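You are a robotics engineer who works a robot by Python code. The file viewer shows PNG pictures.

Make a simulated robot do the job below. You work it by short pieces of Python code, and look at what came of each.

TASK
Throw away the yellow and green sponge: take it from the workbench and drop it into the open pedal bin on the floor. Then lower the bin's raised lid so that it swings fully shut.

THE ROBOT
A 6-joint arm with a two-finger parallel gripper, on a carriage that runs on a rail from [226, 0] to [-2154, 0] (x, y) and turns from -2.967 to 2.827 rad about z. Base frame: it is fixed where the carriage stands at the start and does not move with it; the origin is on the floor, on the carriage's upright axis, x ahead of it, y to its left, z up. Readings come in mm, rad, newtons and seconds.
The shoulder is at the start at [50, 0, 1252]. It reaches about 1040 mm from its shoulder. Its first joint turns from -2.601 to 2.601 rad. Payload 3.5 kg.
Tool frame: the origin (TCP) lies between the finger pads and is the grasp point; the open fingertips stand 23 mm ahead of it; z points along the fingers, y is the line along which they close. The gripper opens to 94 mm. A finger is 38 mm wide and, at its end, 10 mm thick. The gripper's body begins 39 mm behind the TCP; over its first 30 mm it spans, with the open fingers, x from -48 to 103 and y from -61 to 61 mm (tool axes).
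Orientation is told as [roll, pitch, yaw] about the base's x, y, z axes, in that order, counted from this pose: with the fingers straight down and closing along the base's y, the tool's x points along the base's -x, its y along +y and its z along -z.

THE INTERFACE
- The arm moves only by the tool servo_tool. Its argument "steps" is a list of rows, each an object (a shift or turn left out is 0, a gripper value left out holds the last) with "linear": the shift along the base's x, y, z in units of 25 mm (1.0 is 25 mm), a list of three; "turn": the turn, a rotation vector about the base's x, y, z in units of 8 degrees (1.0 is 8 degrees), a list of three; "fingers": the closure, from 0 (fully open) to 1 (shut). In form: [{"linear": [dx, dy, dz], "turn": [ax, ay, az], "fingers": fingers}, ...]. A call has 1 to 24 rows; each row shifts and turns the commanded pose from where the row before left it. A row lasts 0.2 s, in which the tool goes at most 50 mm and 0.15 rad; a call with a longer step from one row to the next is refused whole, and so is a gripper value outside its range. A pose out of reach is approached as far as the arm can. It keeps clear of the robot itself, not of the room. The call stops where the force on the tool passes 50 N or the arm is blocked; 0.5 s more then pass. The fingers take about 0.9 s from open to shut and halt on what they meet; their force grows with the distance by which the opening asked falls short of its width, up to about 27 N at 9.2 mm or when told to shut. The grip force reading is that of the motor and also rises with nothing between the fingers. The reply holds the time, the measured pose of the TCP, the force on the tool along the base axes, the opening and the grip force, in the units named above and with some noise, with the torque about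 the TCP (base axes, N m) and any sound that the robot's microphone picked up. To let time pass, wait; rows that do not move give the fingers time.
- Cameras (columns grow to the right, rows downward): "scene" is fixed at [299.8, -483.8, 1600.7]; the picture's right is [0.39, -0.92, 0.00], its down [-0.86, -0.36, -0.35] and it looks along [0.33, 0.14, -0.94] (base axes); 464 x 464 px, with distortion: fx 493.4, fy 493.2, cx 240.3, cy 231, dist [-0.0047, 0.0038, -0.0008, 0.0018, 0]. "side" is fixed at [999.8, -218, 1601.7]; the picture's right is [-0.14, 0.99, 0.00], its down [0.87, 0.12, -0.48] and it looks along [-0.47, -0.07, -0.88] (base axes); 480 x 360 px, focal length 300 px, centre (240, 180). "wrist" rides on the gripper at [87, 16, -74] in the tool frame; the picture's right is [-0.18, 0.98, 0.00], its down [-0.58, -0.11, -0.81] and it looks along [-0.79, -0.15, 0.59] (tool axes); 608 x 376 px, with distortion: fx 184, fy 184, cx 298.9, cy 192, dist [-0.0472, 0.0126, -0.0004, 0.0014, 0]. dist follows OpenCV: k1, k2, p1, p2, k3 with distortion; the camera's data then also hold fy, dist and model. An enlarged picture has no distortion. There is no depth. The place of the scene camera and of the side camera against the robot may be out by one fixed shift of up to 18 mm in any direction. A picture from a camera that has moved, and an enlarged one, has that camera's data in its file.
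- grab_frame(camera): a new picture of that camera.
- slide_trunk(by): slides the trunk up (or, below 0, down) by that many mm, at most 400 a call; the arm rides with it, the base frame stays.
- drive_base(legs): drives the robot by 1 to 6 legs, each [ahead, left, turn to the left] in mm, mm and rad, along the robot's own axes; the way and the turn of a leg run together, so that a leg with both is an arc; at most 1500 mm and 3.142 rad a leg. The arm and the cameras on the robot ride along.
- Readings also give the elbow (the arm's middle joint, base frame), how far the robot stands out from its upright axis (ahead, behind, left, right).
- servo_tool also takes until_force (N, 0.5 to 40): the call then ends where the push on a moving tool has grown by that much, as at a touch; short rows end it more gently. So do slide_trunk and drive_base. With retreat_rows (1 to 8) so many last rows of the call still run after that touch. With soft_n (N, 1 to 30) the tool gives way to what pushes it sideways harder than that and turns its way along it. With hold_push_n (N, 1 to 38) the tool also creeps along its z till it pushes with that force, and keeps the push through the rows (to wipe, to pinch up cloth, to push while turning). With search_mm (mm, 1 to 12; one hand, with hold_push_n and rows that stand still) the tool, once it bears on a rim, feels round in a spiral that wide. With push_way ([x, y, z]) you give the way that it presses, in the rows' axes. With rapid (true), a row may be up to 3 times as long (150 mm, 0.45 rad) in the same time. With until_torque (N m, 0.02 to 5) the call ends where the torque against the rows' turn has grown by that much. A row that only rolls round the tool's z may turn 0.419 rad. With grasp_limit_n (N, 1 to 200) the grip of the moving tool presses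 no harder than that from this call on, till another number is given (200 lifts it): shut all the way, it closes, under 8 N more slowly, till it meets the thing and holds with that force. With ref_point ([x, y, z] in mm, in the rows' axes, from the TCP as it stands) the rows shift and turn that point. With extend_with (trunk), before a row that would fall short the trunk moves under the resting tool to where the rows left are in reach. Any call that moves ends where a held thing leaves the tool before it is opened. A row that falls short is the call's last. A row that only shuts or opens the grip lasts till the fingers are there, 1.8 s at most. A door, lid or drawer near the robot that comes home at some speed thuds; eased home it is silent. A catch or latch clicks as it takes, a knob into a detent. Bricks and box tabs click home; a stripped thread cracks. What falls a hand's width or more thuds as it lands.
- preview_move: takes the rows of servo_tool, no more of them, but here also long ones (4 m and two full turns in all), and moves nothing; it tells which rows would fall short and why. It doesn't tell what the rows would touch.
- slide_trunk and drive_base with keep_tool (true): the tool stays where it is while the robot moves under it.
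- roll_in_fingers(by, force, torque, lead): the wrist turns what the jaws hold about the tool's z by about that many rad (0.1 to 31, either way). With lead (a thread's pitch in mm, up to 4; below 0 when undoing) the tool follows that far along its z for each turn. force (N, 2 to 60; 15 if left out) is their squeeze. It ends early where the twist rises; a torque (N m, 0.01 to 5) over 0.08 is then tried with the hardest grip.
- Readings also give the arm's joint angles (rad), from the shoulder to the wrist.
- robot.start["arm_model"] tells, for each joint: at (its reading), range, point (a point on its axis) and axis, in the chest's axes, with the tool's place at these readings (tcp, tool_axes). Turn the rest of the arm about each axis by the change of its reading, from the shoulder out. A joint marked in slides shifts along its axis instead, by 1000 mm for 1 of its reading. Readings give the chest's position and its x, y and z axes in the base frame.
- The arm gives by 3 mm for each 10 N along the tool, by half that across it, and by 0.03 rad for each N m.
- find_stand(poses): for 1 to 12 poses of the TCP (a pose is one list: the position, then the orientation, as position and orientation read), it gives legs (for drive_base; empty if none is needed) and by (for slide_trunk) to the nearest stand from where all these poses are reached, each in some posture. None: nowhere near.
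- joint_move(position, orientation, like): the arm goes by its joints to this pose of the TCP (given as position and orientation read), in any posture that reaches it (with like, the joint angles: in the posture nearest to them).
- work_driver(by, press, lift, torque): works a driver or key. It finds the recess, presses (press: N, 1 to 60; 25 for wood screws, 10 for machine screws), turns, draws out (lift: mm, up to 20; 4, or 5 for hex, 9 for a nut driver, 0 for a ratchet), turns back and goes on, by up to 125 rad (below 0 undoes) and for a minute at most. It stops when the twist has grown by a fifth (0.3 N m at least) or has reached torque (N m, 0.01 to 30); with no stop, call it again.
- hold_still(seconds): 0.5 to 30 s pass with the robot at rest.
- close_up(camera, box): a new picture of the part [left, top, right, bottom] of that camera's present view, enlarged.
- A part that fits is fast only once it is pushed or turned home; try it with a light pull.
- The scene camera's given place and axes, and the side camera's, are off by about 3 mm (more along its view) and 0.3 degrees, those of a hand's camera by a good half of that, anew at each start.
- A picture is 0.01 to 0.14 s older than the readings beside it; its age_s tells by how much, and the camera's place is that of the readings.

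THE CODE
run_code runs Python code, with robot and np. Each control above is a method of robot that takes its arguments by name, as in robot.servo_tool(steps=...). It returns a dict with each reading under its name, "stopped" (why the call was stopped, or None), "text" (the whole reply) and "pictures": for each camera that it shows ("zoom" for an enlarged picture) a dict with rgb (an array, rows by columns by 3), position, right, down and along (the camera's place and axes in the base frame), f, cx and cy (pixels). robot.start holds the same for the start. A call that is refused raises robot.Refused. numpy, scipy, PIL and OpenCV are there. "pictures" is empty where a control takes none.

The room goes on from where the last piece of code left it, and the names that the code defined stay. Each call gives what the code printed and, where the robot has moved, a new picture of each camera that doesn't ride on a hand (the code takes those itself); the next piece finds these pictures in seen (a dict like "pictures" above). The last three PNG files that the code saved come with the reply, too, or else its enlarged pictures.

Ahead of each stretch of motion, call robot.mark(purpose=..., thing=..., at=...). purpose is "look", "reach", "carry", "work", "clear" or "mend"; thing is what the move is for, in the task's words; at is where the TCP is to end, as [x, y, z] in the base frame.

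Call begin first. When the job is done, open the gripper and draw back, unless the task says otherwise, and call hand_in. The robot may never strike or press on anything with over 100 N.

Request:
begin()

```text
The code runs in /workdir/runs/start0.
time: 0.0
position: [542.3, 31.9, 1078.3]
orientation: [0.001, -0.001, 0.0]
wrist_force: [0.5, -0.3, 0.6]
ft_torque: [0.02, 0.01, 0.04]
width: 94.0
gripper_force: 0.1
joint angles: [-0.065, 0.0, 0.052, 0.04, 0.0, -1.571, 0.065]
elbow: [444.4, 27.4, 1253.6]
trunk travel left (down, up): [-777.0, 193.0]
robot x, y, heading: [-0.0, 0.6, -0.001]
stands out: [590.0, 2364.0, 234.0, 218.0]
chest position: [0.5, 0.4, 1252.1]
chest axes: [[1.0, 0.0, 0.0], [0.0, 1.0, 0.0], [0.0, 0.0, 1.0]]
at 0 s; pictures: scene, side
```

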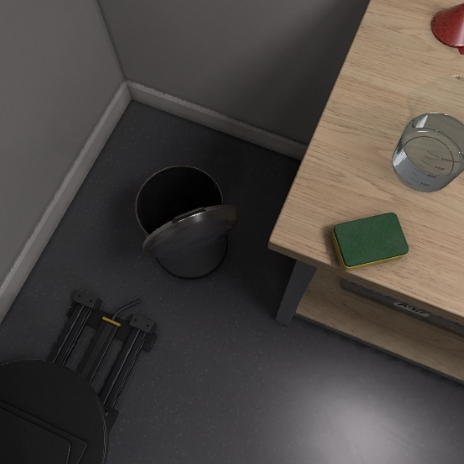

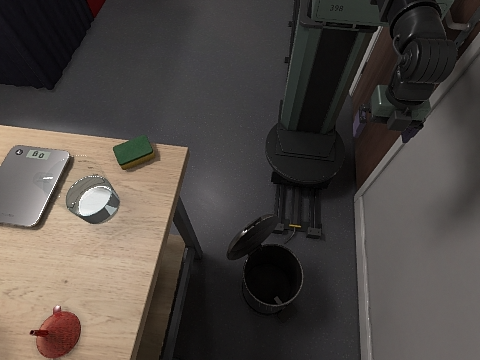

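```python
import json
from PIL import Image
print({k:v for k,v in robot.start.items() if k not in('pictures',)})
for k,p in robot.start['pictures'].items():
    print(k,{a:b for a,b in p.items() if a!='rgb'})
z1=robot.close_up(camera='scene',box=[110,140,270,300])
z2=robot.close_up(camera='side',box=[205,200,325,320])
z3=robot.grab_frame(camera='wrist')
def sv(p,n): Image.fromarray(np.asarray(p['rgb']).astype('uint8')).save(n)
for i,z in enumerate([z1,z2,z3]):
    for k,p in z['pictures'].items():
        print(k,p['rgb'].shape,{a:b for a,b in p.items() if a!='rgb'})
        sv(p,f'a{i}.png')
```

```text
{'stopped': None, 'text': 'time: 0.0\nposition: [542.3, 31.9, 1078.3]\norientation: [0.001, -0.001, 0.0]\nwrist_force: [0.5, -0.3, 0.6]\nft_torque: [0.02, 0.01, 0.04]\nwidth: 94.0\ngripper_force: 0.1\njoint angles: [-0.065, 0.0, 0.052, 0.04, 0.0, -1.571, 0.065]\nelbow: [444.4, 27.4, 1253.6]\ntrunk travel left (down, up): [-777.0, 193.0]\nrobot x, y, heading: [-0.0, 0.6, -0.001]\nstands out: [590.0, 2364.0, 234.0, 218.0]\nchest position: [0.5, 0.4, 1252.1]\nchest axes: [[1.0, 0.0, 0.0], [0.0, 1.0, 0.0], [0.0, 0.0, 1.0]]', 'time': 0.0, 'position': [542.3, 31.9, 1078.3], 'orientation': [0.001, -0.001, 0.0], 'wrist_force': [0.5, -0.3, 0.6], 'ft_torque': [0.02, 0.01, 0.04], 'width': 94.0, 'gripper_force': 0.1, 'joint angles': [-0.065, 0.0, 0.052, 0.04, 0.0, -1.571, 0.065], 'elbow': [444.4, 27.4, 1253.6], 'trunk travel left (down, up)': [-777.0, 193.0], 'robot x, y, heading': [-0.0, 0.6, -0.001], 'stands out': [590.0, 2364.0, 234.0, 218.0], 'chest position': [0.5, 0.4, 1252.1], 'chest axes': [[1.0, 0.0, 0.0], [0.0, 1.0, 0.0], [0.0, 0.0, 1.0]], 'arm_model': {'at': [-0.06475, 0.0, 0.05219, 0.04067, 0.00017, -1.57027, 0.06475], 'range': [[-2.56563, 2.56563], [0.0, 0.0], [0.0, 0.24435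], [0.0, 0.24435], [-2.86234, 2.86234], [-2.00713, 2.00713], [-3.00197, 3.00197]], 'point': [[50.0, 0.0, -110.0], [50.0, 0.0, 0.0], [381.6, 21.5, 0.0], [442.1, 25.4, 0.0], [442.1, 25.4, 0.0], [541.9, 31.9, 0.0], [541.9, 31.9, -65.0]], 'axis': [[0.0, 0.0, -1.0], [0.0, 0.0, 0.0], [0.9979, 0.0647, 0.0], [0.9979, 0.0647, 0.0], [0.9979, 0.0647, 0.0], [0.0647, -0.9979, -0.0001], [0.0004, 0.0001, -1.0]], 'slides': [False, False, True, True, False, False, False], 'tcp': [542.0, 31.9, -172.0], 'tool_axes': [[-1.0, -0.0001, -0.0004], [-0.0001, 1.0, 0.0001], [0.0004, 0.0001, -1.0]]}}
scene {'position': array([ 299.8, -483.8, 1600.7]), 'right': array([ 0.3854, -0.9227,  0.    ]), 'down': array([-0.8636, -0.3607, -0.3524]), 'along': array([ 0.3251,  0.1358, -0.9359]), 'f': 493.4, 'cx': 240.3, 'cy': 231.0, 'fy': 493.2, 'dist': array([-0.0047,  0.0038, -0.0008,  0.0018,  0.    ]), 'model': 'radial', 'age_s': 0.024}
wrist {'position': array([ 456.2,   49.4, 1154.4]), 'right': array([ 0.1822,  0.9832, -0.0014]), 'down': array([ 0.5812, -0.1066,  0.8067]), 'along': array([ 0.7931, -0.1478, -0.5909]), 'f': 184.0, 'cx': 298.9, 'cy': 192.0, 'fy': 184.0, 'dist': array([-0.0472,  0.0126, -0.0004,  0.0014,  0.    ]), 'model': 'radial', 'age_s': 0.05}
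side {'position': array([ 999.8, -218. , 1601.7]), 'right': array([-0.1388,  0.9903,  0.    ]), 'down': array([ 0.8694,  0.1218, -0.4788]), 'along': array([-0.4742, -0.0664, -0.8779]), 'f': 300.3, 'cx': 240.0, 'cy': 180.0, 'age_s': 0.034}
zoom (464, 464, 3) {'position': array([ 299.8, -483.8, 1600.7]), 'right': array([ 0.3854, -0.9227,  0.    ]), 'down': array([-0.8636, -0.3607, -0.3524]), 'along': array([ 0.3251,  0.1358, -0.9359]), 'f': 1428.3, 'cx': 377.9, 'cy': 263.6, 'age_s': 0.024}
zoom (360, 480, 3) {'position': array([ 999.8, -218. , 1601.7]), 'right': array([-0.1388,  0.9903,  0.    ]), 'down': array([ 0.8694,  0.1218, -0.4788]), 'along': array([-0.4742, -0.0664, -0.8779]), 'f': 901.0, 'cx': 165.0, 'cy': -60.0, 'age_s': 0.034}
wrist (376, 608, 3) {'position': array([ 456.2,   49.4, 1154.4]), 'right': array([ 0.1822,  0.9832, -0.0014]), 'down': array([ 0.5812, -0.1066,  0.8067]), 'along': array([ 0.7931, -0.1478, -0.5909]), 'f': 184.0, 'cx': 298.9, 'cy': 192.0, 'fy': 184.0, 'dist': array([-0.0472,  0.0126, -0.0004,  0.0014,  0.    ]), 'model': 'radial', 'age_s': 0.05}
at 0 s; pictures: a0.png, a1.png, a2.png
```

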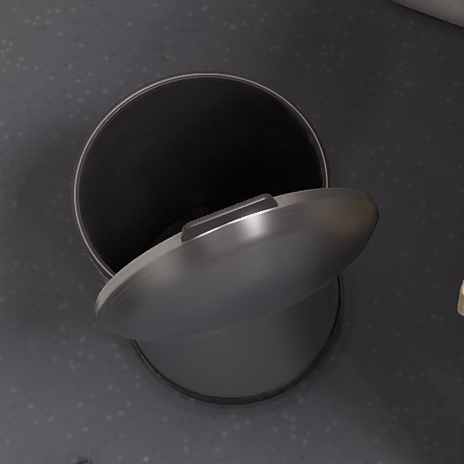

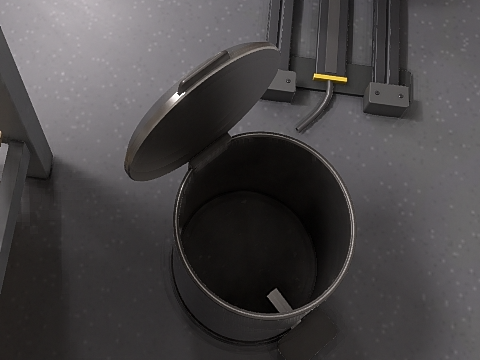

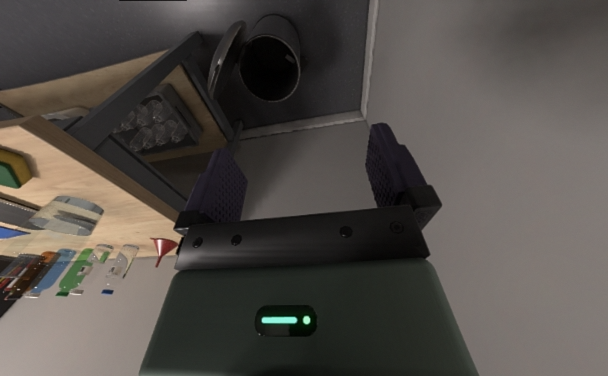

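```python
import cv2
def sv(p,n,s=1):
    im=Image.fromarray(np.asarray(p['rgb']).astype('uint8'))
    if s!=1: im=im.resize((int(im.width*s),int(im.height*s)),Image.BICUBIC)
    im.save(n)
def cu(cam,box): return robot.close_up(camera=cam,box=box)['pictures']['zoom']
def ray(p,u,v):
    fy=p.get('fy',p['f'])
    if 'dist' in p:
        K=np.array([[p['f'],0,p['cx']],[0,fy,p['cy']],[0,0,1.]])
        x,y=cv2.undistortPoints(np.array([[[u,v]]],float),K,np.array(p['dist'],float))[0,0]
    else: x,y=(u-p['cx'])/p['f'],(v-p['cy'])/fy
    d=np.array(p['along'])+x*np.array(p['right'])+y*np.array(p['down'])
    return np.array(p['position'],float),d/np.linalg.norm(d)
def atz(p,u,v,z):
    o,d=ray(p,u,v); return o+d*(z-o[2])/d[2]
def tri(*obs):
    A=np.zeros((3,3));b=np.zeros(3);R=[]
    for p,u,v in obs:
        o,d=ray(p,u,v);M=np.eye(3)-np.outer(d,d);A+=M;b+=M@o;R.append((o,M))
    X=np.linalg.solve(A,b)
    return X,[round(float(np.linalg.norm(M@(X-o))),1) for o,M in R]
def proj(p,X):
    X=np.atleast_2d(X)-np.array(p['position'])
    x=X@np.array(p['right']);y=X@np.array(p['down']);z=X@np.array(p['along'])
    x=x/z;y=y/z
    if 'dist' in p:
        k1,k2,p1,p2,k3=p['dist'];r=x*x+y*y;c=1+k1*r+k2*r*r+k3*r**3
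        x,y=x*c+2*p1*x*y+p2*(r+2*x*x),y*c+p1*(r+2*y*y)+2*p2*x*y
    return np.stack([x*p['f']+p['cx'],y*p.get('fy',p['f'])+p['cy']],1)
np.set_printoptions(precision=2,suppress=True)
sA=cu('scene',[320,190,420,290]); sB=cu('side',[95,122,175,182])
bA=z1['pictures']['zoom']; bB=z2['pictures']['zoom']
W0=z3['pictures']['wrist']
sv(sA,'sA.png',2);sv(sB,'sB.png',2)
rB=cu('side',[320,0,480,160]); sv(rB,'rB.png',2)
for p in (sA,sB,rB): print(p['rgb'].shape,p['f'],p['cx'],p['cy'])
```

```text
(464, 464, 3) 2289.5 -369.2 190.0
(360, 480, 3) 1802.0 870.0 348.0
(360, 480, 3) 675.7 -60.0 405.0
at 0 s; pictures: sA.png, sB.png, rB.png
```

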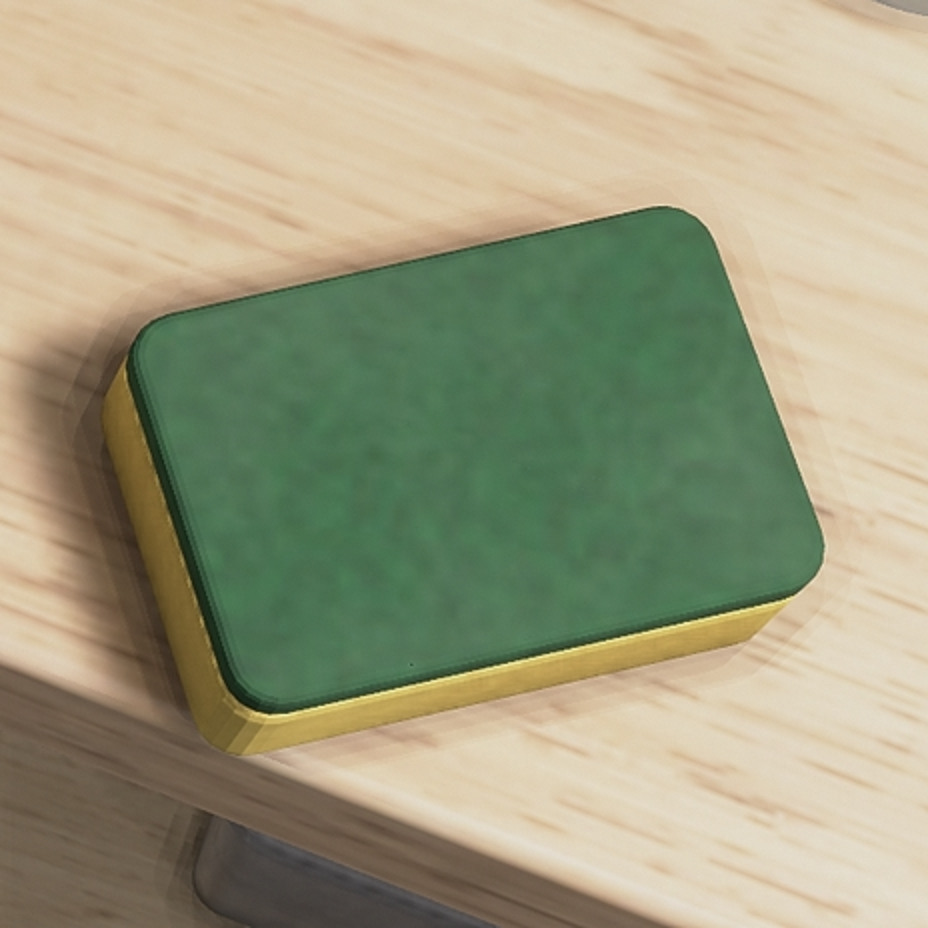

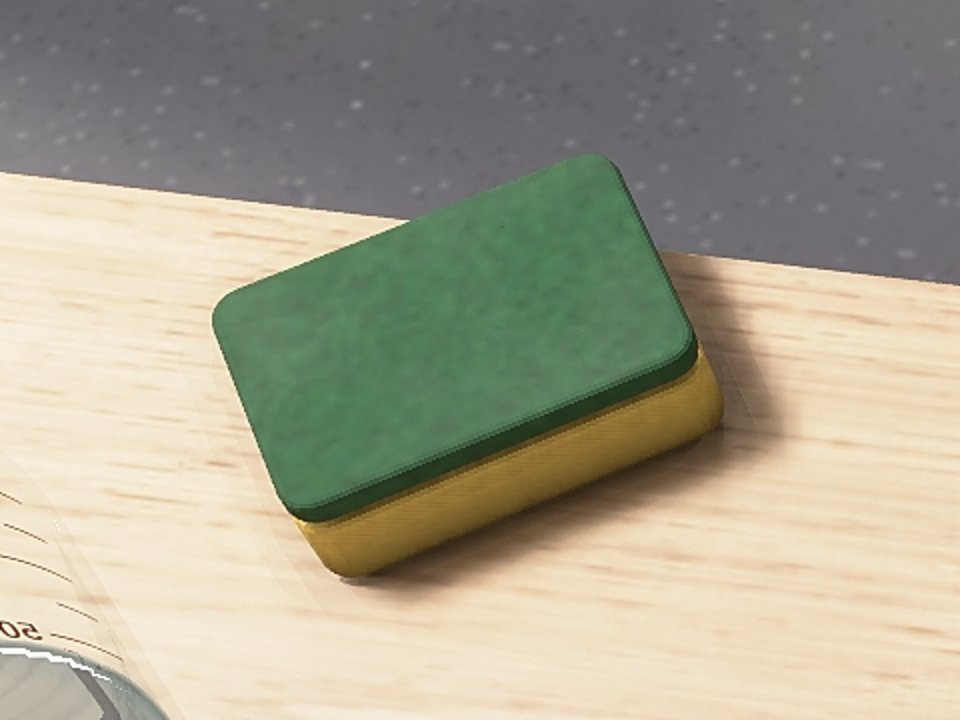

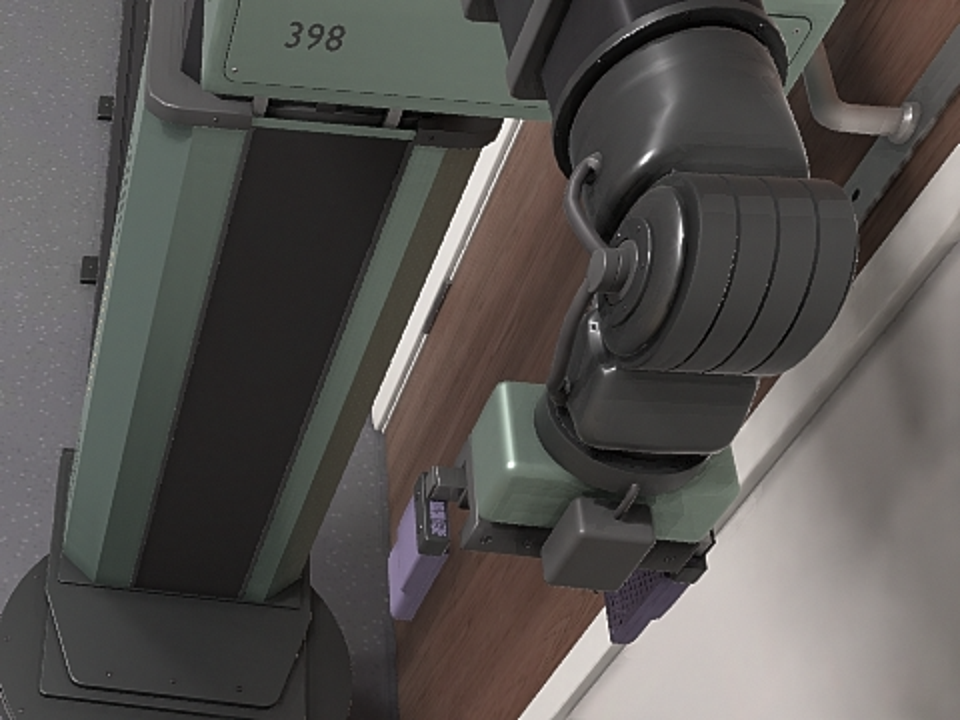

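```python
A=[(125,322),(702,195),(835,583),(245,712)];B=[(700,355),(293,517),(205,302),(603,142)]
C=[]
for a,b in zip(A,B):
    X,e=tri((sA,a[0]/2,a[1]/2),(sB,b[0]/2,b[1]/2));C.append(X);print(X,e)
C=np.array(C);print(C.mean(0),[np.linalg.norm(C[i]-C[(i+1)%4]) for i in range(4)])
d=(C[1]-C[0]+C[2]-C[3])/2;print(d,np.degrees(np.arctan2(d[1],d[0])))
S=robot.start['pictures']['scene'];D=robot.start['pictures']['side']
print('table corner',tri((S,269,241),(D,188,147)))
print('gripper tips',proj(rB,[[542.3,31.9-47-5,1078.3-23],[542.3,31.9+47+5,1078.3-23]])*2)
def bright(p,n,s=2,g=0.6):
    im=(255*(np.asarray(p['rgb'])/255.)**g).astype('uint8')
    im=cv2.resize(im,None,fx=s,fy=s,interpolation=cv2.INTER_CUBIC);Image.fromarray(im).save(n);return im
bA=cu('scene',[125,155,255,285]); bB=cu('side',[205,205,345,320])
bright(bA,'bA.png');bright(bB,'bB.png')
wz=cu('wrist',[190,0,330,115]);bright(wz,'wz.png')
for p in (bA,bB,wz): print(p['rgb'].shape,p['f'],p['cx'],p['cy'])
```

```text
[ 589.53 -507.33  940.1 ] [0.3, 0.3]
[ 643.26 -582.61  941.66] [1.3, 1.3]
[ 590.83 -620.47  939.78] [0.3, 0.3]
[ 536.61 -544.49  941.21] [0.0, 0.0]
[ 590.06 -563.73  940.69] [np.float64(92.50434064225223), np.float64(64.6968720193709), np.float64(93.35728303701823), np.float64(64.67040917090081)]
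[ 53.98 -75.63   0.07] -54.48274795800653
table corner (array([ 541.82, -428.9 ,  909.07]), [0.0, 0.0])
gripper tips [[393.05 588.49]
 [604.   611.53]]
(464, 464, 3) 1758.0 411.5 271.0
(360, 480, 3) 940.2 130.4 -78.3
(378, 608, 3) 564.8 430.3 615.9
at 0 s; pictures: bA.png, bB.png, wz.png
```

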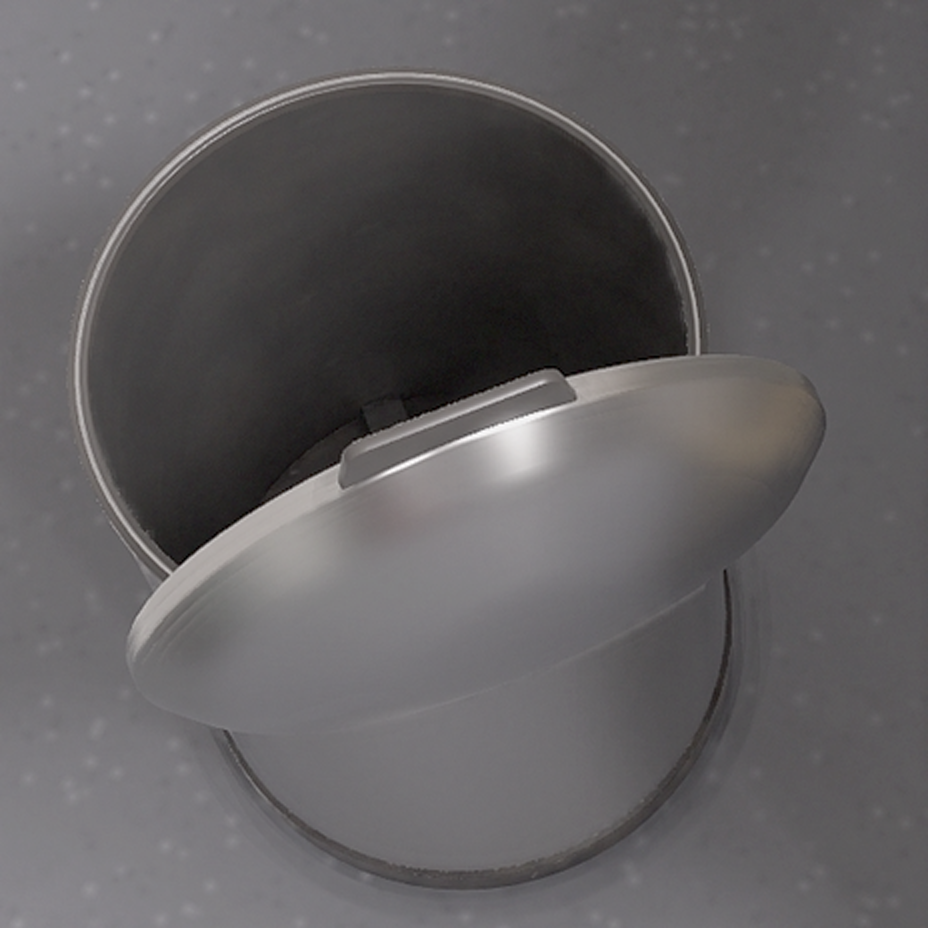

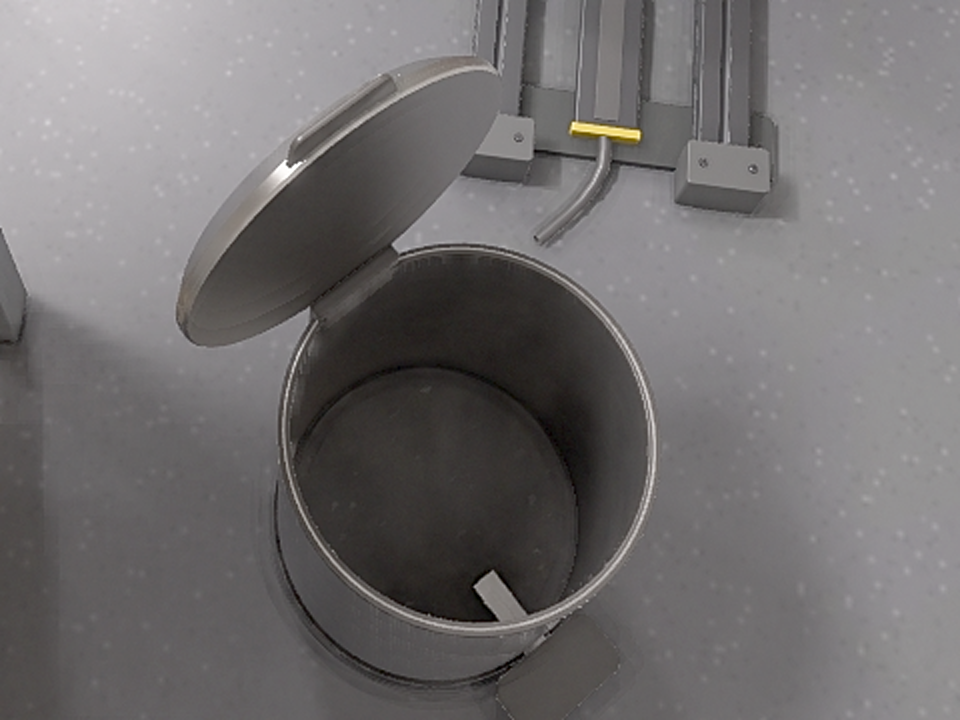

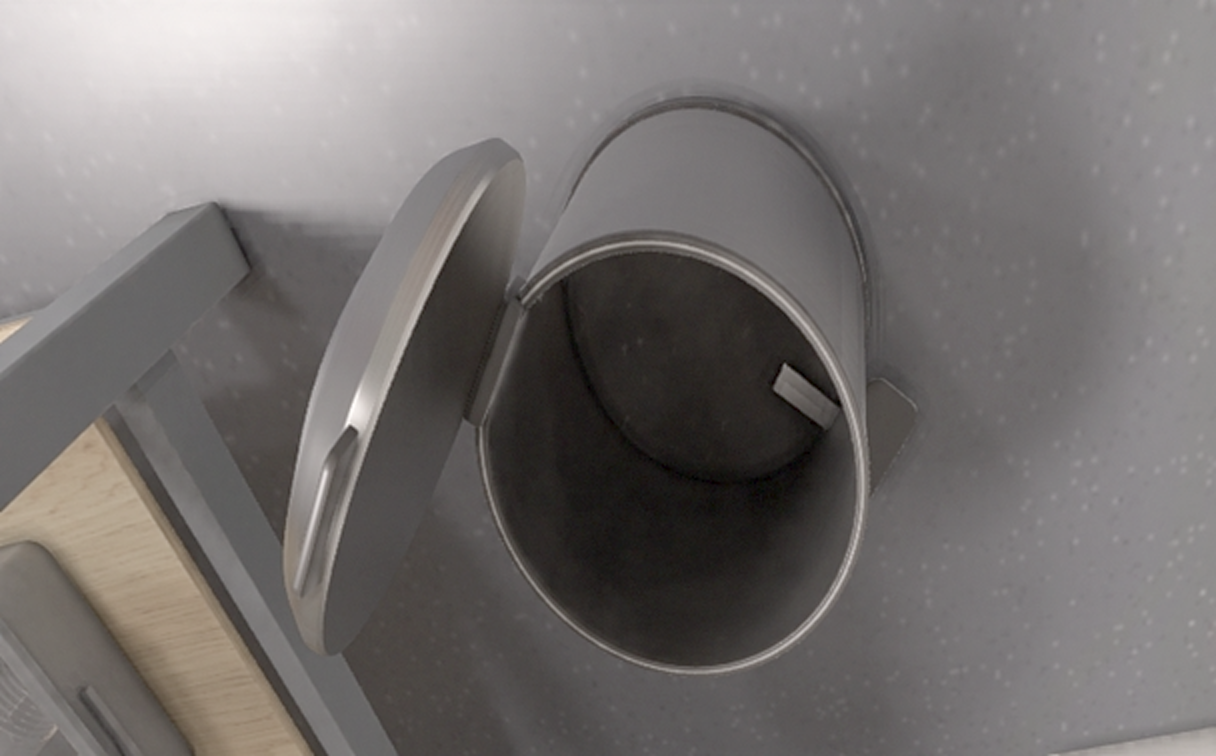

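```python
from scipy.optimize import least_squares
rimA=[(400,76),(250,115),(150,197),(82,330),(84,420),(120,520),(165,570),(550,113),(640,190),(690,285),(698,340)]
rimB=[(470,248),(560,278),(625,345),(653,440),(630,530),(570,598),(480,629),(390,605),(320,540),(285,450),(295,365)]
rimW=[(650,241),(560,270),(760,282),(830,365),(863,480),(845,575),(790,642),(700,671),(600,640),(520,560),(483,460)]
def resid(c,p,pts,sh=np.zeros(3)):
    return [np.linalg.norm((atz(p,u/2,v/2,c[2]-sh[2])+sh)[:2]-c[:2])-c[3] for u,v in pts]
r=least_squares(lambda c:resid(c,bA,rimA)+resid(c,bB,rimB),[700,-100,300,110]);print('rim fixed',r.x,np.abs(r.fun).max());rimF=r.x
for z in (rimF[2]-18,rimF[2],rimF[2]+18):
    r=least_squares(lambda c:resid(np.array([c[0],c[1],z,c[2]]),wz,rimW),[700,-100,110]);print('rim wrist',z,r.x,np.abs(r.fun).max())
baseA=[(228,735),(290,820),(360,865),(450,886),(550,868),(640,815),(700,740),(730,650)]
baseB=[(275,510),(290,580),(340,645),(430,686),(500,672)]
r=least_squares(lambda c:resid(c,bA,baseA)+resid(c,bB,baseB),[700,-100,10,110]);print('base fixed',r.x,np.abs(r.fun).max())
# tab top corners
print('tab',tri((bA,345/2,452/2),(bB,388/2,74/2)),tri((bA,555/2,372/2),(bB,291/2,143/2)))
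print('tab w',tri((wz,332/2,455/2),(bB,388/2,74/2)),tri((wz,299/2,590/2),(bB,291/2,143/2)))
print('tab w',tri((wz,332/2,455/2),(bA,345/2,452/2)),tri((wz,299/2,590/2),(bA,555/2,372/2)))
print('hinge',tri((wz,517/2,280/2),(bB,393/2,248/2)),tri((wz,466/2,418/2),(bB,313/2,308/2)))
print('pedal bar',tri((wz,785/2,365/2),(bB,493/2,571/2)),tri((wz,773/2,389/2),(bB,473/2,585/2)))
wz2=cu('wrist',[0,100,130,220]);bright(wz2,'wz2.png',g=0.8)
print(wz2['rgb'].shape)
print(proj(wz2,C)*2)
```

```text
rim fixed [ 735.87 -121.34  365.56  118.11] 1.8849747922454867
rim wrist 347.5574421521627 [ 728.5  -121.49  118.82] 1.2499757618635527
rim wrist 365.5574421521627 [ 722.43 -117.68  116.17] 1.2220898233315154
rim wrist 383.5574421521627 [ 716.35 -113.87  113.52] 1.1942038864441855
base fixed [ 737.79 -119.32   32.41  122.08] 3.0244977115147265
tab (array([ 608.61, -201.3 ,  630.43]), [0.7, 0.7]) (array([ 655.96, -248.83,  631.7 ]), [0.8, 0.8])
tab w (array([ 601.92, -202.17,  614.26]), [0.7, 0.7]) (array([ 649.09, -249.9 ,  610.44]), [0.5, 0.5])
tab w (array([ 604.51, -199.06,  624.54]), [5.5, 5.5]) (array([ 653.01, -245.6 ,  619.86]), [6.6, 6.6])
hinge (array([ 616.3 , -180.39,  335.47]), [0.5, 0.5]) (array([ 669.2 , -231.  ,  355.83]), [2.4, 2.4])
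pedal bar (array([769.09, -69.41,  30.62]), [4.0, 4.0]) (array([782.27, -83.57,  33.19]), [3.2, 3.2])
(378, 608, 3)
[[ 105.23  451.39]
 [ 175.9   591.25]
 [-164.16  499.91]
 [-323.77  331.51]]
at 0 s; pictures: wz2.png
```

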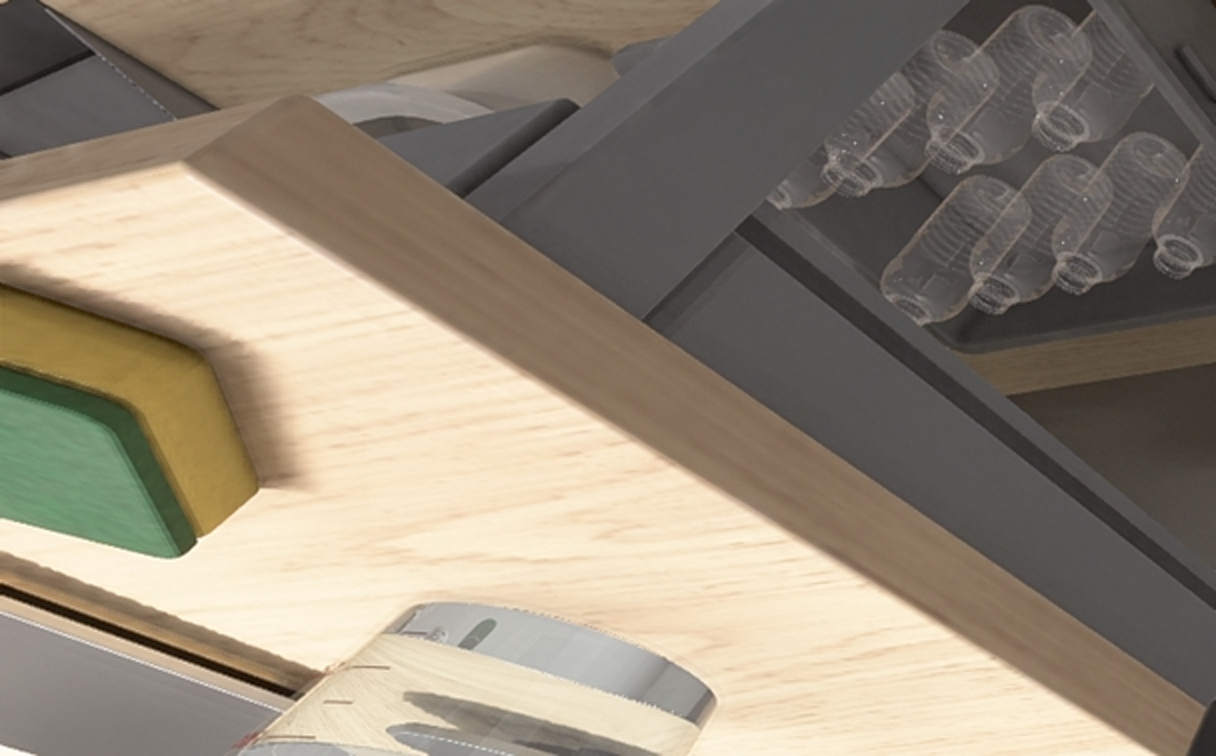

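```python
tA=cu('scene',[250,220,300,270]);tB=cu('side',[160,130,220,175])
bright(tA,'tA.png',g=0.9);bright(tB,'tB.png',g=0.9)
gB=cu('side',[345,80,445,155]);im=bright(gB,'gB.png',g=0.6)
P=np.array([542.3,31.9,1078.3])
for sy in(-1,1):
  for dx in (-10,0,10):
    for dy in (47,57):
      q=proj(gB,P+[dx,sy*dy,-23])[0]*2;cv2.circle(im,(int(q[0]),int(q[1])),3,(255,0,0),-1)
Image.fromarray(im).save('gB.png')
```

```text
at 0 s; pictures: tA.png, tB.png, gB.png
```

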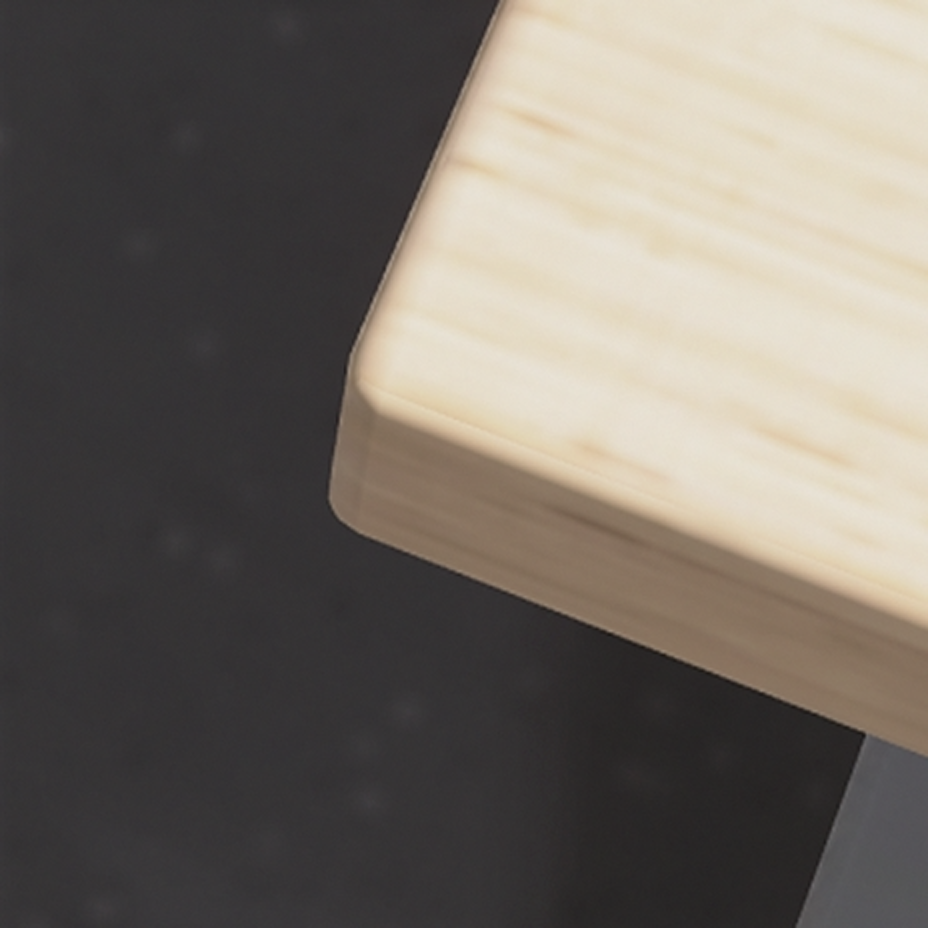

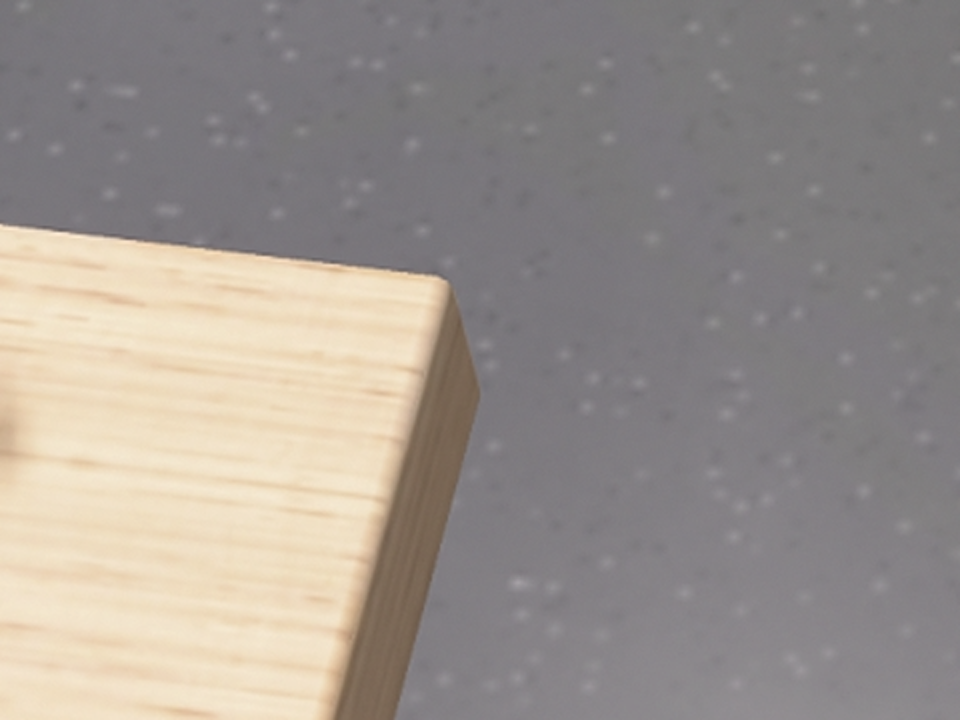

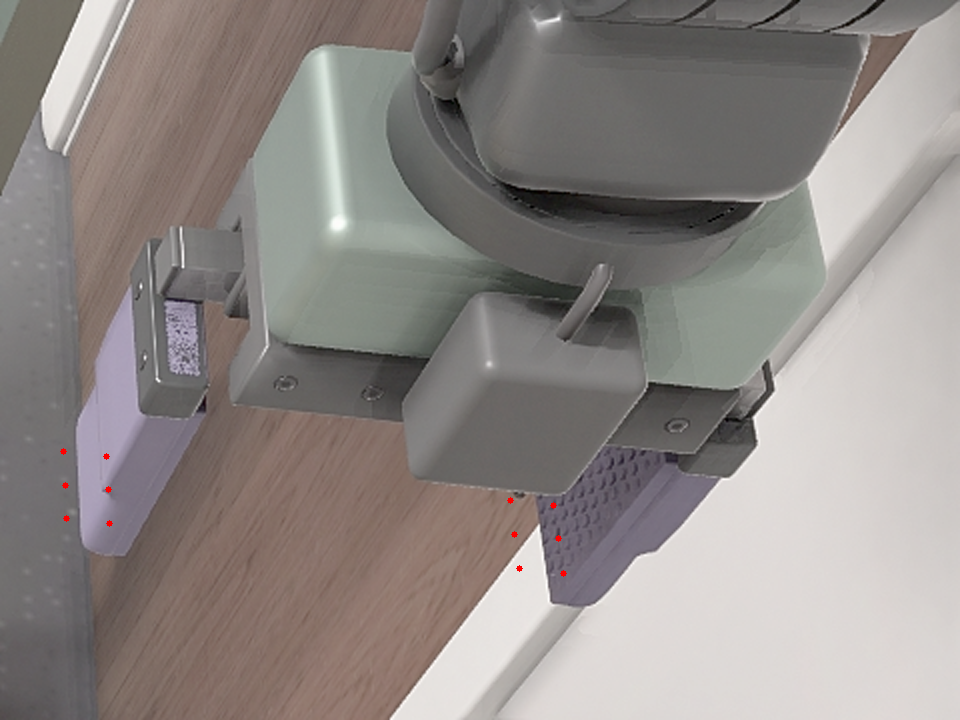

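```python
tc,e=tri((tA,362/2,392/2),(tB,448/2,279/2));print(tc,e)
tabs=[np.array([608.61,-201.3,630.43]),np.array([655.96,-248.83,631.7])]
def pd(p,u,v,X):
    o,d=ray(p,u/2,v/2);w=X-o;return w-d*(w@d)
def f(s):
    r=[]
    r+=list(pd(wz2,185,165,tc+s))
    r+=list(pd(wz2,107,412,C[0]+s)); r+=list(pd(wz2,178,563,C[1]+s))
    r+=list(pd(wz,332,455,tabs[0]+s));r+=list(pd(wz,299,590,tabs[1]+s))
    c=rimF.copy();c[:3]+=s
    r+=[0.4*x for x in resid(c,wz,rimW)]
    for (u,v,dx,dy) in [(83,550,19,-57),(125,556,19,-47),(553,603,19,47),(592,605,19,57),(77,418,-19,-57)]:
        r+=list(0.6*pd(gB,u,v,P+[dx,dy,-23]-s))
    return np.array(r)
r=least_squares(f,[0,0,0.]);print(r.x,r.fun.round(1));SH=r.x
print('sponge',C.mean(0)+SH,'table',tc+SH,'rim',rimF[:3]+SH,'tabs',[t+SH for t in tabs])
# lid's inner edge circle
lidB=[(497,72),(450,72),(400,97),(300,163),(240,225),(200,290),(190,335),(215,345),(290,318),(430,207),(480,150),(500,105)]
lidW=[(520,160),(490,185),(450,250),(405,350),(360,470),(330,590),(325,645),(365,607),(420,490),(505,270),(523,205)]
def lidres(q,p,pts,sh):
    c=q[:3];az,el,R=q[3:]
    n=np.array([np.cos(az)*np.cos(el),np.sin(az)*np.cos(el),np.sin(el)])
    a=np.cross(n,[0,0,1.]);a/=np.linalg.norm(a);b=np.cross(n,a)
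    t=np.linspace(0,2*np.pi,2000)[:,None]
    Q=proj(p,c-sh+R*(a*np.cos(t)+b*np.sin(t)))*2
    return [np.min(np.linalg.norm(Q-np.array(x),axis=1)) for x in pts]
r=least_squares(lambda q:lidres(q,bB,lidB,SH)+lidres(q,wz,lidW,0*SH),[635,-215,490,0.78,0.1,120],x_scale=[10,10,10,.1,.1,10],diff_step=1e-3);print(r.x,np.degrees(r.x[3:5]),r.fun.round(1))
print('glass',tri((S,428,152),(D,92,198)))
```

```text
[ 542.33 -429.28  907.5 ] [0.3, 0.3]
[-7.45  1.47 -9.7 ] [-3.2  0.5 -1.9 -1.1 -0.  -0.6 -2.2  0.1 -2.   1.2  0.1  0.3  2.4 -2.9
  2.5  1.2  0.7  0.6 -0.2 -0.3 -0.5 -1.  -1.2 -1.5 -0.5  0.4 -0.2 -0.8
 -0.2 -0.3 -0.6 -0.  -0.5 -1.4 -0.4 -0.1 -0.6 -0.3  0.2 -0.8 -0.4]
sponge [ 582.61 -562.25  930.99] table [ 534.88 -427.81  897.81] rim [ 728.42 -119.87  355.86] tabs [array([ 601.16, -199.83,  620.73]), array([ 648.51, -247.36,  622.  ])]
[ 633.96 -212.78  477.25    0.78    0.06  121.75] [44.44  3.44] [2.4 2.7 0.6 4.4 1.4 4.9 0.3 4.7 6.3 4.1 4.9 0.8 4.5 0.2 1.9 0.6 0.4 4.2
 0.8 2.1 7.7 5.2 2.8]
glass (array([ 747.82, -602.26,  957.73]), [4.0, 4.0])
at 0 s; pictures: none, as the robot has not moved
```

```python
from scipy.spatial.transform import Rotation as Rot
def prow(d,rv=(0,0,0)): return {'linear':list(np.array(d,float)/25),'turn':list(np.array(rv,float)/8)}
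print(robot.preview_move(steps=[prow([40,-594,-60],[0,0,-54.5]),prow([0,0,-90])])['text'])
print(robot.preview_move(steps=[prow([190,-140,0],[0,0,-20]),prow([0,0,-200]),prow([0,0,-200]),prow([0,0,-200]),prow([0,0,-100])])['text'])
print(robot.find_stand(poses=[[582.6,-562.3,929,0,0,-0.951],[735,-105,460,0,0,-0.3]]))
```

```text
would fall short: row 1, 2 (row 1: the arm can't take that pose from this posture; short by 574.0 mm and 0.908 rad; the last pose is in reach with the trunk moved by -150.0 mm; with extend_with the robot looks for a place from which the rows are in reach)
would fall short: row 2, 3, 4, 5 (row 2: the arm can't take that pose from this posture; short by 201.0 mm and 0.0 rad; the last pose is in reach with the trunk moved by -700.0 mm; with extend_with the robot looks for a place from which the rows are in reach)
{'stopped': None, 'text': 'legs: None\nby: None', 'legs': None, 'by': None, 'pictures': {}}
at 0 s; pictures: scene, side
```

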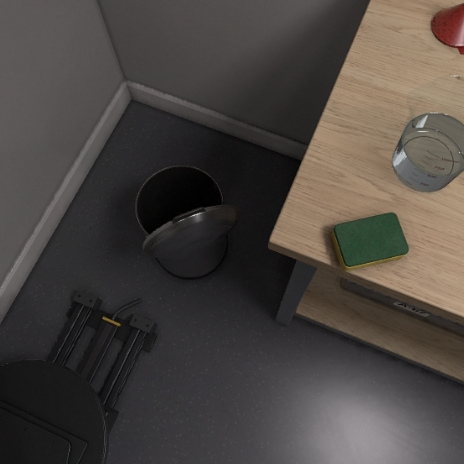

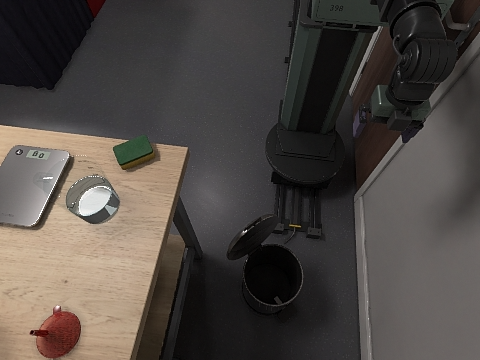

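```python
for dz in (-5,-10,-20,-30,-40,-60,-80,20,40):
    print(dz,robot.preview_move(steps=[prow([0,0,dz])])['text'])
print(robot.preview_move(steps=[prow([40,-594,0],[0,0,-54.5])])['text'])
print(robot.preview_move(steps=[prow([0,0,-5])]*20)['text'])
print(robot.preview_move(steps=[prow([2,-29.7,-2],[0,0,-54.5/20])]*20)['text'])
```

```text
-5 would fall short: row 1 (row 1: the arm can't take that pose from this posture; short by 5.0 mm and 0.0 rad; no clear posture reaches the last pose from here; with extend_with the robot looks for a place from which the rows are in reach)
-10 would fall short: row 1 (row 1: the arm can't take that pose from this posture; short by 10.0 mm and 0.0 rad; no clear posture reaches the last pose from here; with extend_with the robot looks for a place from which the rows are in reach)
-20 would fall short: row 1 (row 1: the arm can't take that pose from this posture; short by 20.0 mm and 0.0 rad; no clear posture reaches the last pose from here; with extend_with the robot looks for a place from which the rows are in reach)
-30 would fall short: row 1 (row 1: the arm can't take that pose from this posture; short by 30.0 mm and 0.0 rad; no clear posture reaches the last pose from here; with extend_with the robot looks for a place from which the rows are in reach)
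-40 would fall short: row 1 (row 1: the arm can't take that pose from this posture; short by 40.0 mm and 0.0 rad; no clear posture reaches the last pose from here; with extend_with the robot looks for a place from which the rows are in reach)
-60 would fall short: row 1 (row 1: the arm can't take that pose from this posture; short by 60.0 mm and 0.0 rad; no clear posture reaches the last pose from here; with extend_with the robot looks for a place from which the rows are in reach)
-80 would fall short: row 1 (row 1: the arm can't take that pose from this posture; short by 80.0 mm and 0.0 rad; no clear posture reaches the last pose from here; with extend_with the robot looks for a place from which the rows are in reach)
20 would fall short: row 1 (row 1: the arm can't take that pose from this posture; short by 20.0 mm and 0.0 rad; no clear posture reaches the last pose from here; with extend_with the robot looks for a place from which the rows are in reach)
40 would fall short: row 1 (row 1: the arm can't take that pose from this posture; short by 40.0 mm and 0.0 rad; no clear posture reaches the last pose from here; with extend_with the robot looks for a place from which the rows are in reach)
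every row is in reach
would fall short: row 1, 2, 3, 4, 5, 6, 7, 8, 9, 10, 11, 12, 13, 14, 15, 16, 17, 18, 19, 20 (row 1: the arm can't take that pose from this posture; short by 5.0 mm and 0.0 rad; the last pose is in reach with the trunk moved by -100.0 mm; with extend_with the robot looks for a place from which the rows are in reach)
would fall short: row 2, 4, 6, 8, 10, 12, 14, 16, 18, 20 (row 2: the arm can't take that pose from this posture; short by 20.0 mm and 0.035 rad; no clear posture reaches the last pose from here; with extend_with the robot looks for a place from which the rows are in reach)
at 0 s; pictures: scene, side
```

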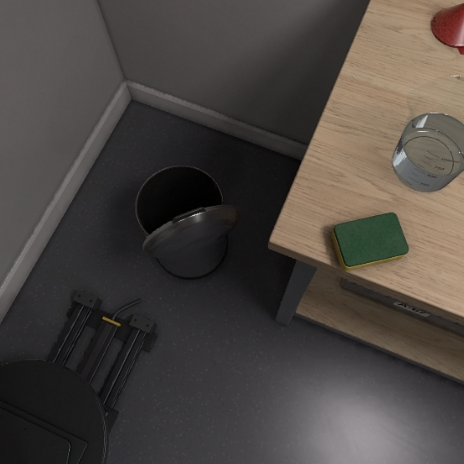

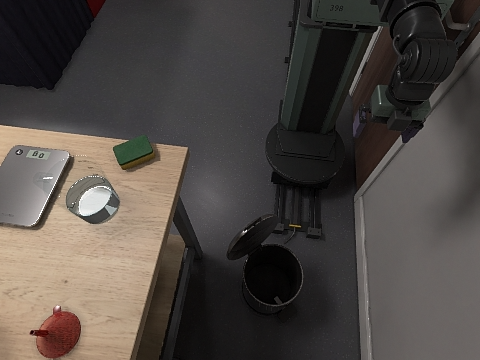

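```python
R0=np.diag([-1.,1,-1])
def Rof(o): return Rot.from_euler('xyz',o).as_matrix()@R0
def rows_from(poses,fing=None):
    rows=[]
    for i in range(1,len(poses)):
        d=poses[i][0]-poses[i-1][0]
        rv=Rot.from_matrix(poses[i][1]@poses[i-1][1].T).as_rotvec()
        r={'linear':[float(x) for x in d/25],'turn':[float(x) for x in np.degrees(rv)/8]}
        if fing is not None: r['fingers']=float(fing[i-1] if hasattr(fing,'__len__') else fing)
        rows.append(r)
    return rows
def ease(n,k=3):
    v=np.minimum(1,np.minimum(np.arange(1,n+1),np.arange(n,0,-1))/(k+1));return np.r_[0,np.cumsum(v)/v.sum()]
def Ryaw(deg): return Rot.from_euler('z',deg,degrees=True).as_matrix()@R0
def show(r): print(r['text'])
p0=np.array(robot.start['position']);p1=np.array([582.6,-562.3,p0[2]])
poses=[(p0+(p1-p0)*s,Ryaw(-54.5*s)) for s in ease(16)]
rows=rows_from(poses,0)
print(robot.preview_move(steps=rows)['text'])
robot.mark(purpose='reach',thing='yellow and green sponge',at=[582.6,-562.3,929])
r=robot.servo_tool(steps=rows);show(r)
W1=robot.grab_frame(camera='wrist')['pictures']['wrist']
im=bright(W1,'w1.png',g=0.9)
for q in proj(W1,C+SH)*2: cv2.circle(im,(int(q[0]),int(q[1])),3,(255,0,0),-1)
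Image.fromarray(im).save('w1.png');print(proj(W1,C+SH))
```

```text
every row is in reach
time: 3.6
position: [582.3, -561.4, 1079.1]
orientation: [-0.001, 0.002, -0.947]
wrist_force: [-0.6, 0.4, -1.0]
ft_torque: [0.01, 0.03, -0.03]
width: 94.0
gripper_force: 0.2
joint angles: [0.812, 0.0, 0.192, 0.183, 0.0, -1.574, 0.136]
elbow: [514.5, -489.9, 1250.7]
joints allow a turn about the tool's z of: [2.793, -3.142]
trunk travel left (down, up): [-777.0, 193.0]
robot x, y, heading: [-0.0, 0.6, -0.001]
stands out: [644.0, 2364.0, 234.0, 615.0]
chest position: [0.5, 0.4, 1252.1]
chest axes: [[1.0, 0.0, 0.0], [0.0, 1.0, 0.0], [0.0, 0.0, 1.0]]
[[324.67  17.78]
 [330.2  111.56]
 [281.55 119.23]
 [256.87  33.97]]
at 4 s; pictures: scene, side, w1.png
```

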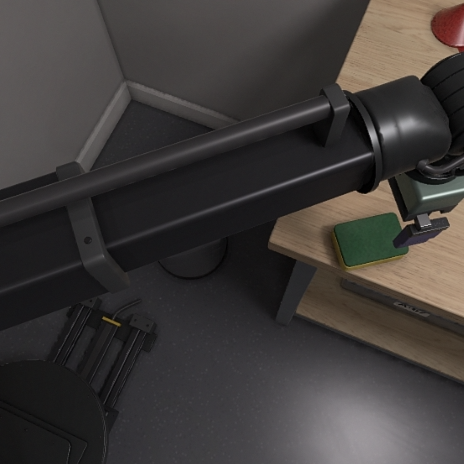

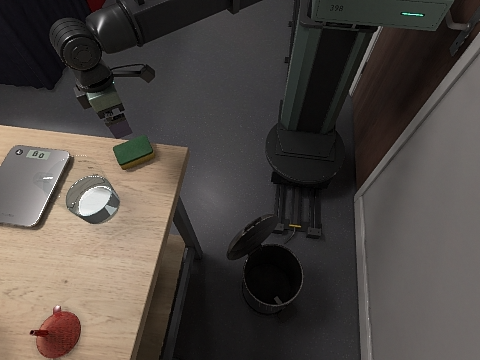

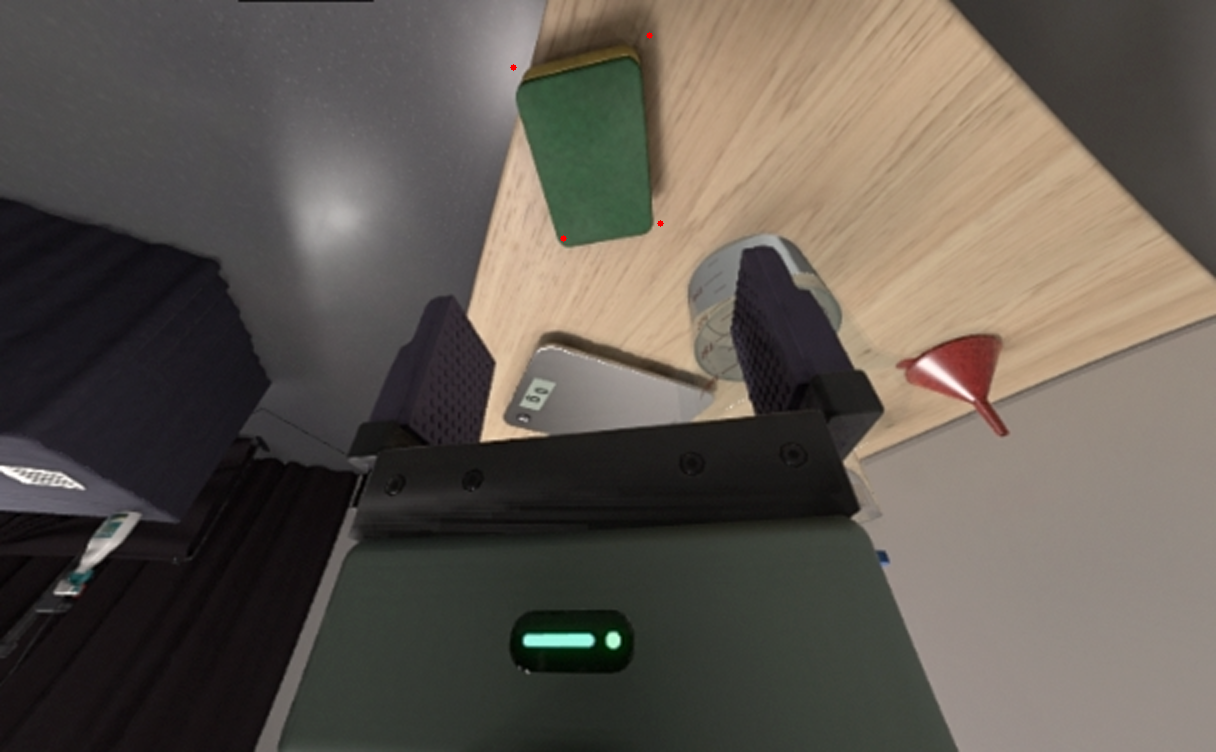

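```python
wz3=cu('wrist',[220,10,380,135]);bright(wz3,'wz3.png',g=0.8);print(wz3['rgb'].shape,{a:b for a,b in wz3.items() if a!='rgb'})
Wc=[(641,55),(655,232),(562,249),(514,89)]
for a,b,w in zip(A,B,Wc):
    print(atz(W1,w[0]/2,w[1]/2,931),atz(W1,w[0]/2,w[1]/2,925))
print(C+SH)
```

```text
(378, 608, 3) {'position': array([ 546.1, -482.8, 1154.4]), 'right': array([ 0.91,  0.42, -0.  ]), 'down': array([ 0.25, -0.54,  0.8 ]), 'along': array([ 0.34, -0.73, -0.59]), 'f': 525.5, 'cx': 302.0, 'cy': 541.0, 'age_s': 0.033}
[ 582.05 -513.38  931.  ] [ 583.02 -514.21  925.  ]
[ 636.39 -588.39  931.  ] [ 638.82 -591.23  925.  ]
[ 585.41 -626.25  931.  ] [ 586.46 -630.1   925.  ]
[ 531.46 -551.27  931.  ] [ 531.07 -553.11  925.  ]
[[ 582.08 -505.86  930.4 ]
 [ 635.81 -581.14  931.97]
 [ 583.38 -619.    930.09]
 [ 529.16 -543.01  931.52]]
at 4 s; pictures: wz3.png
```

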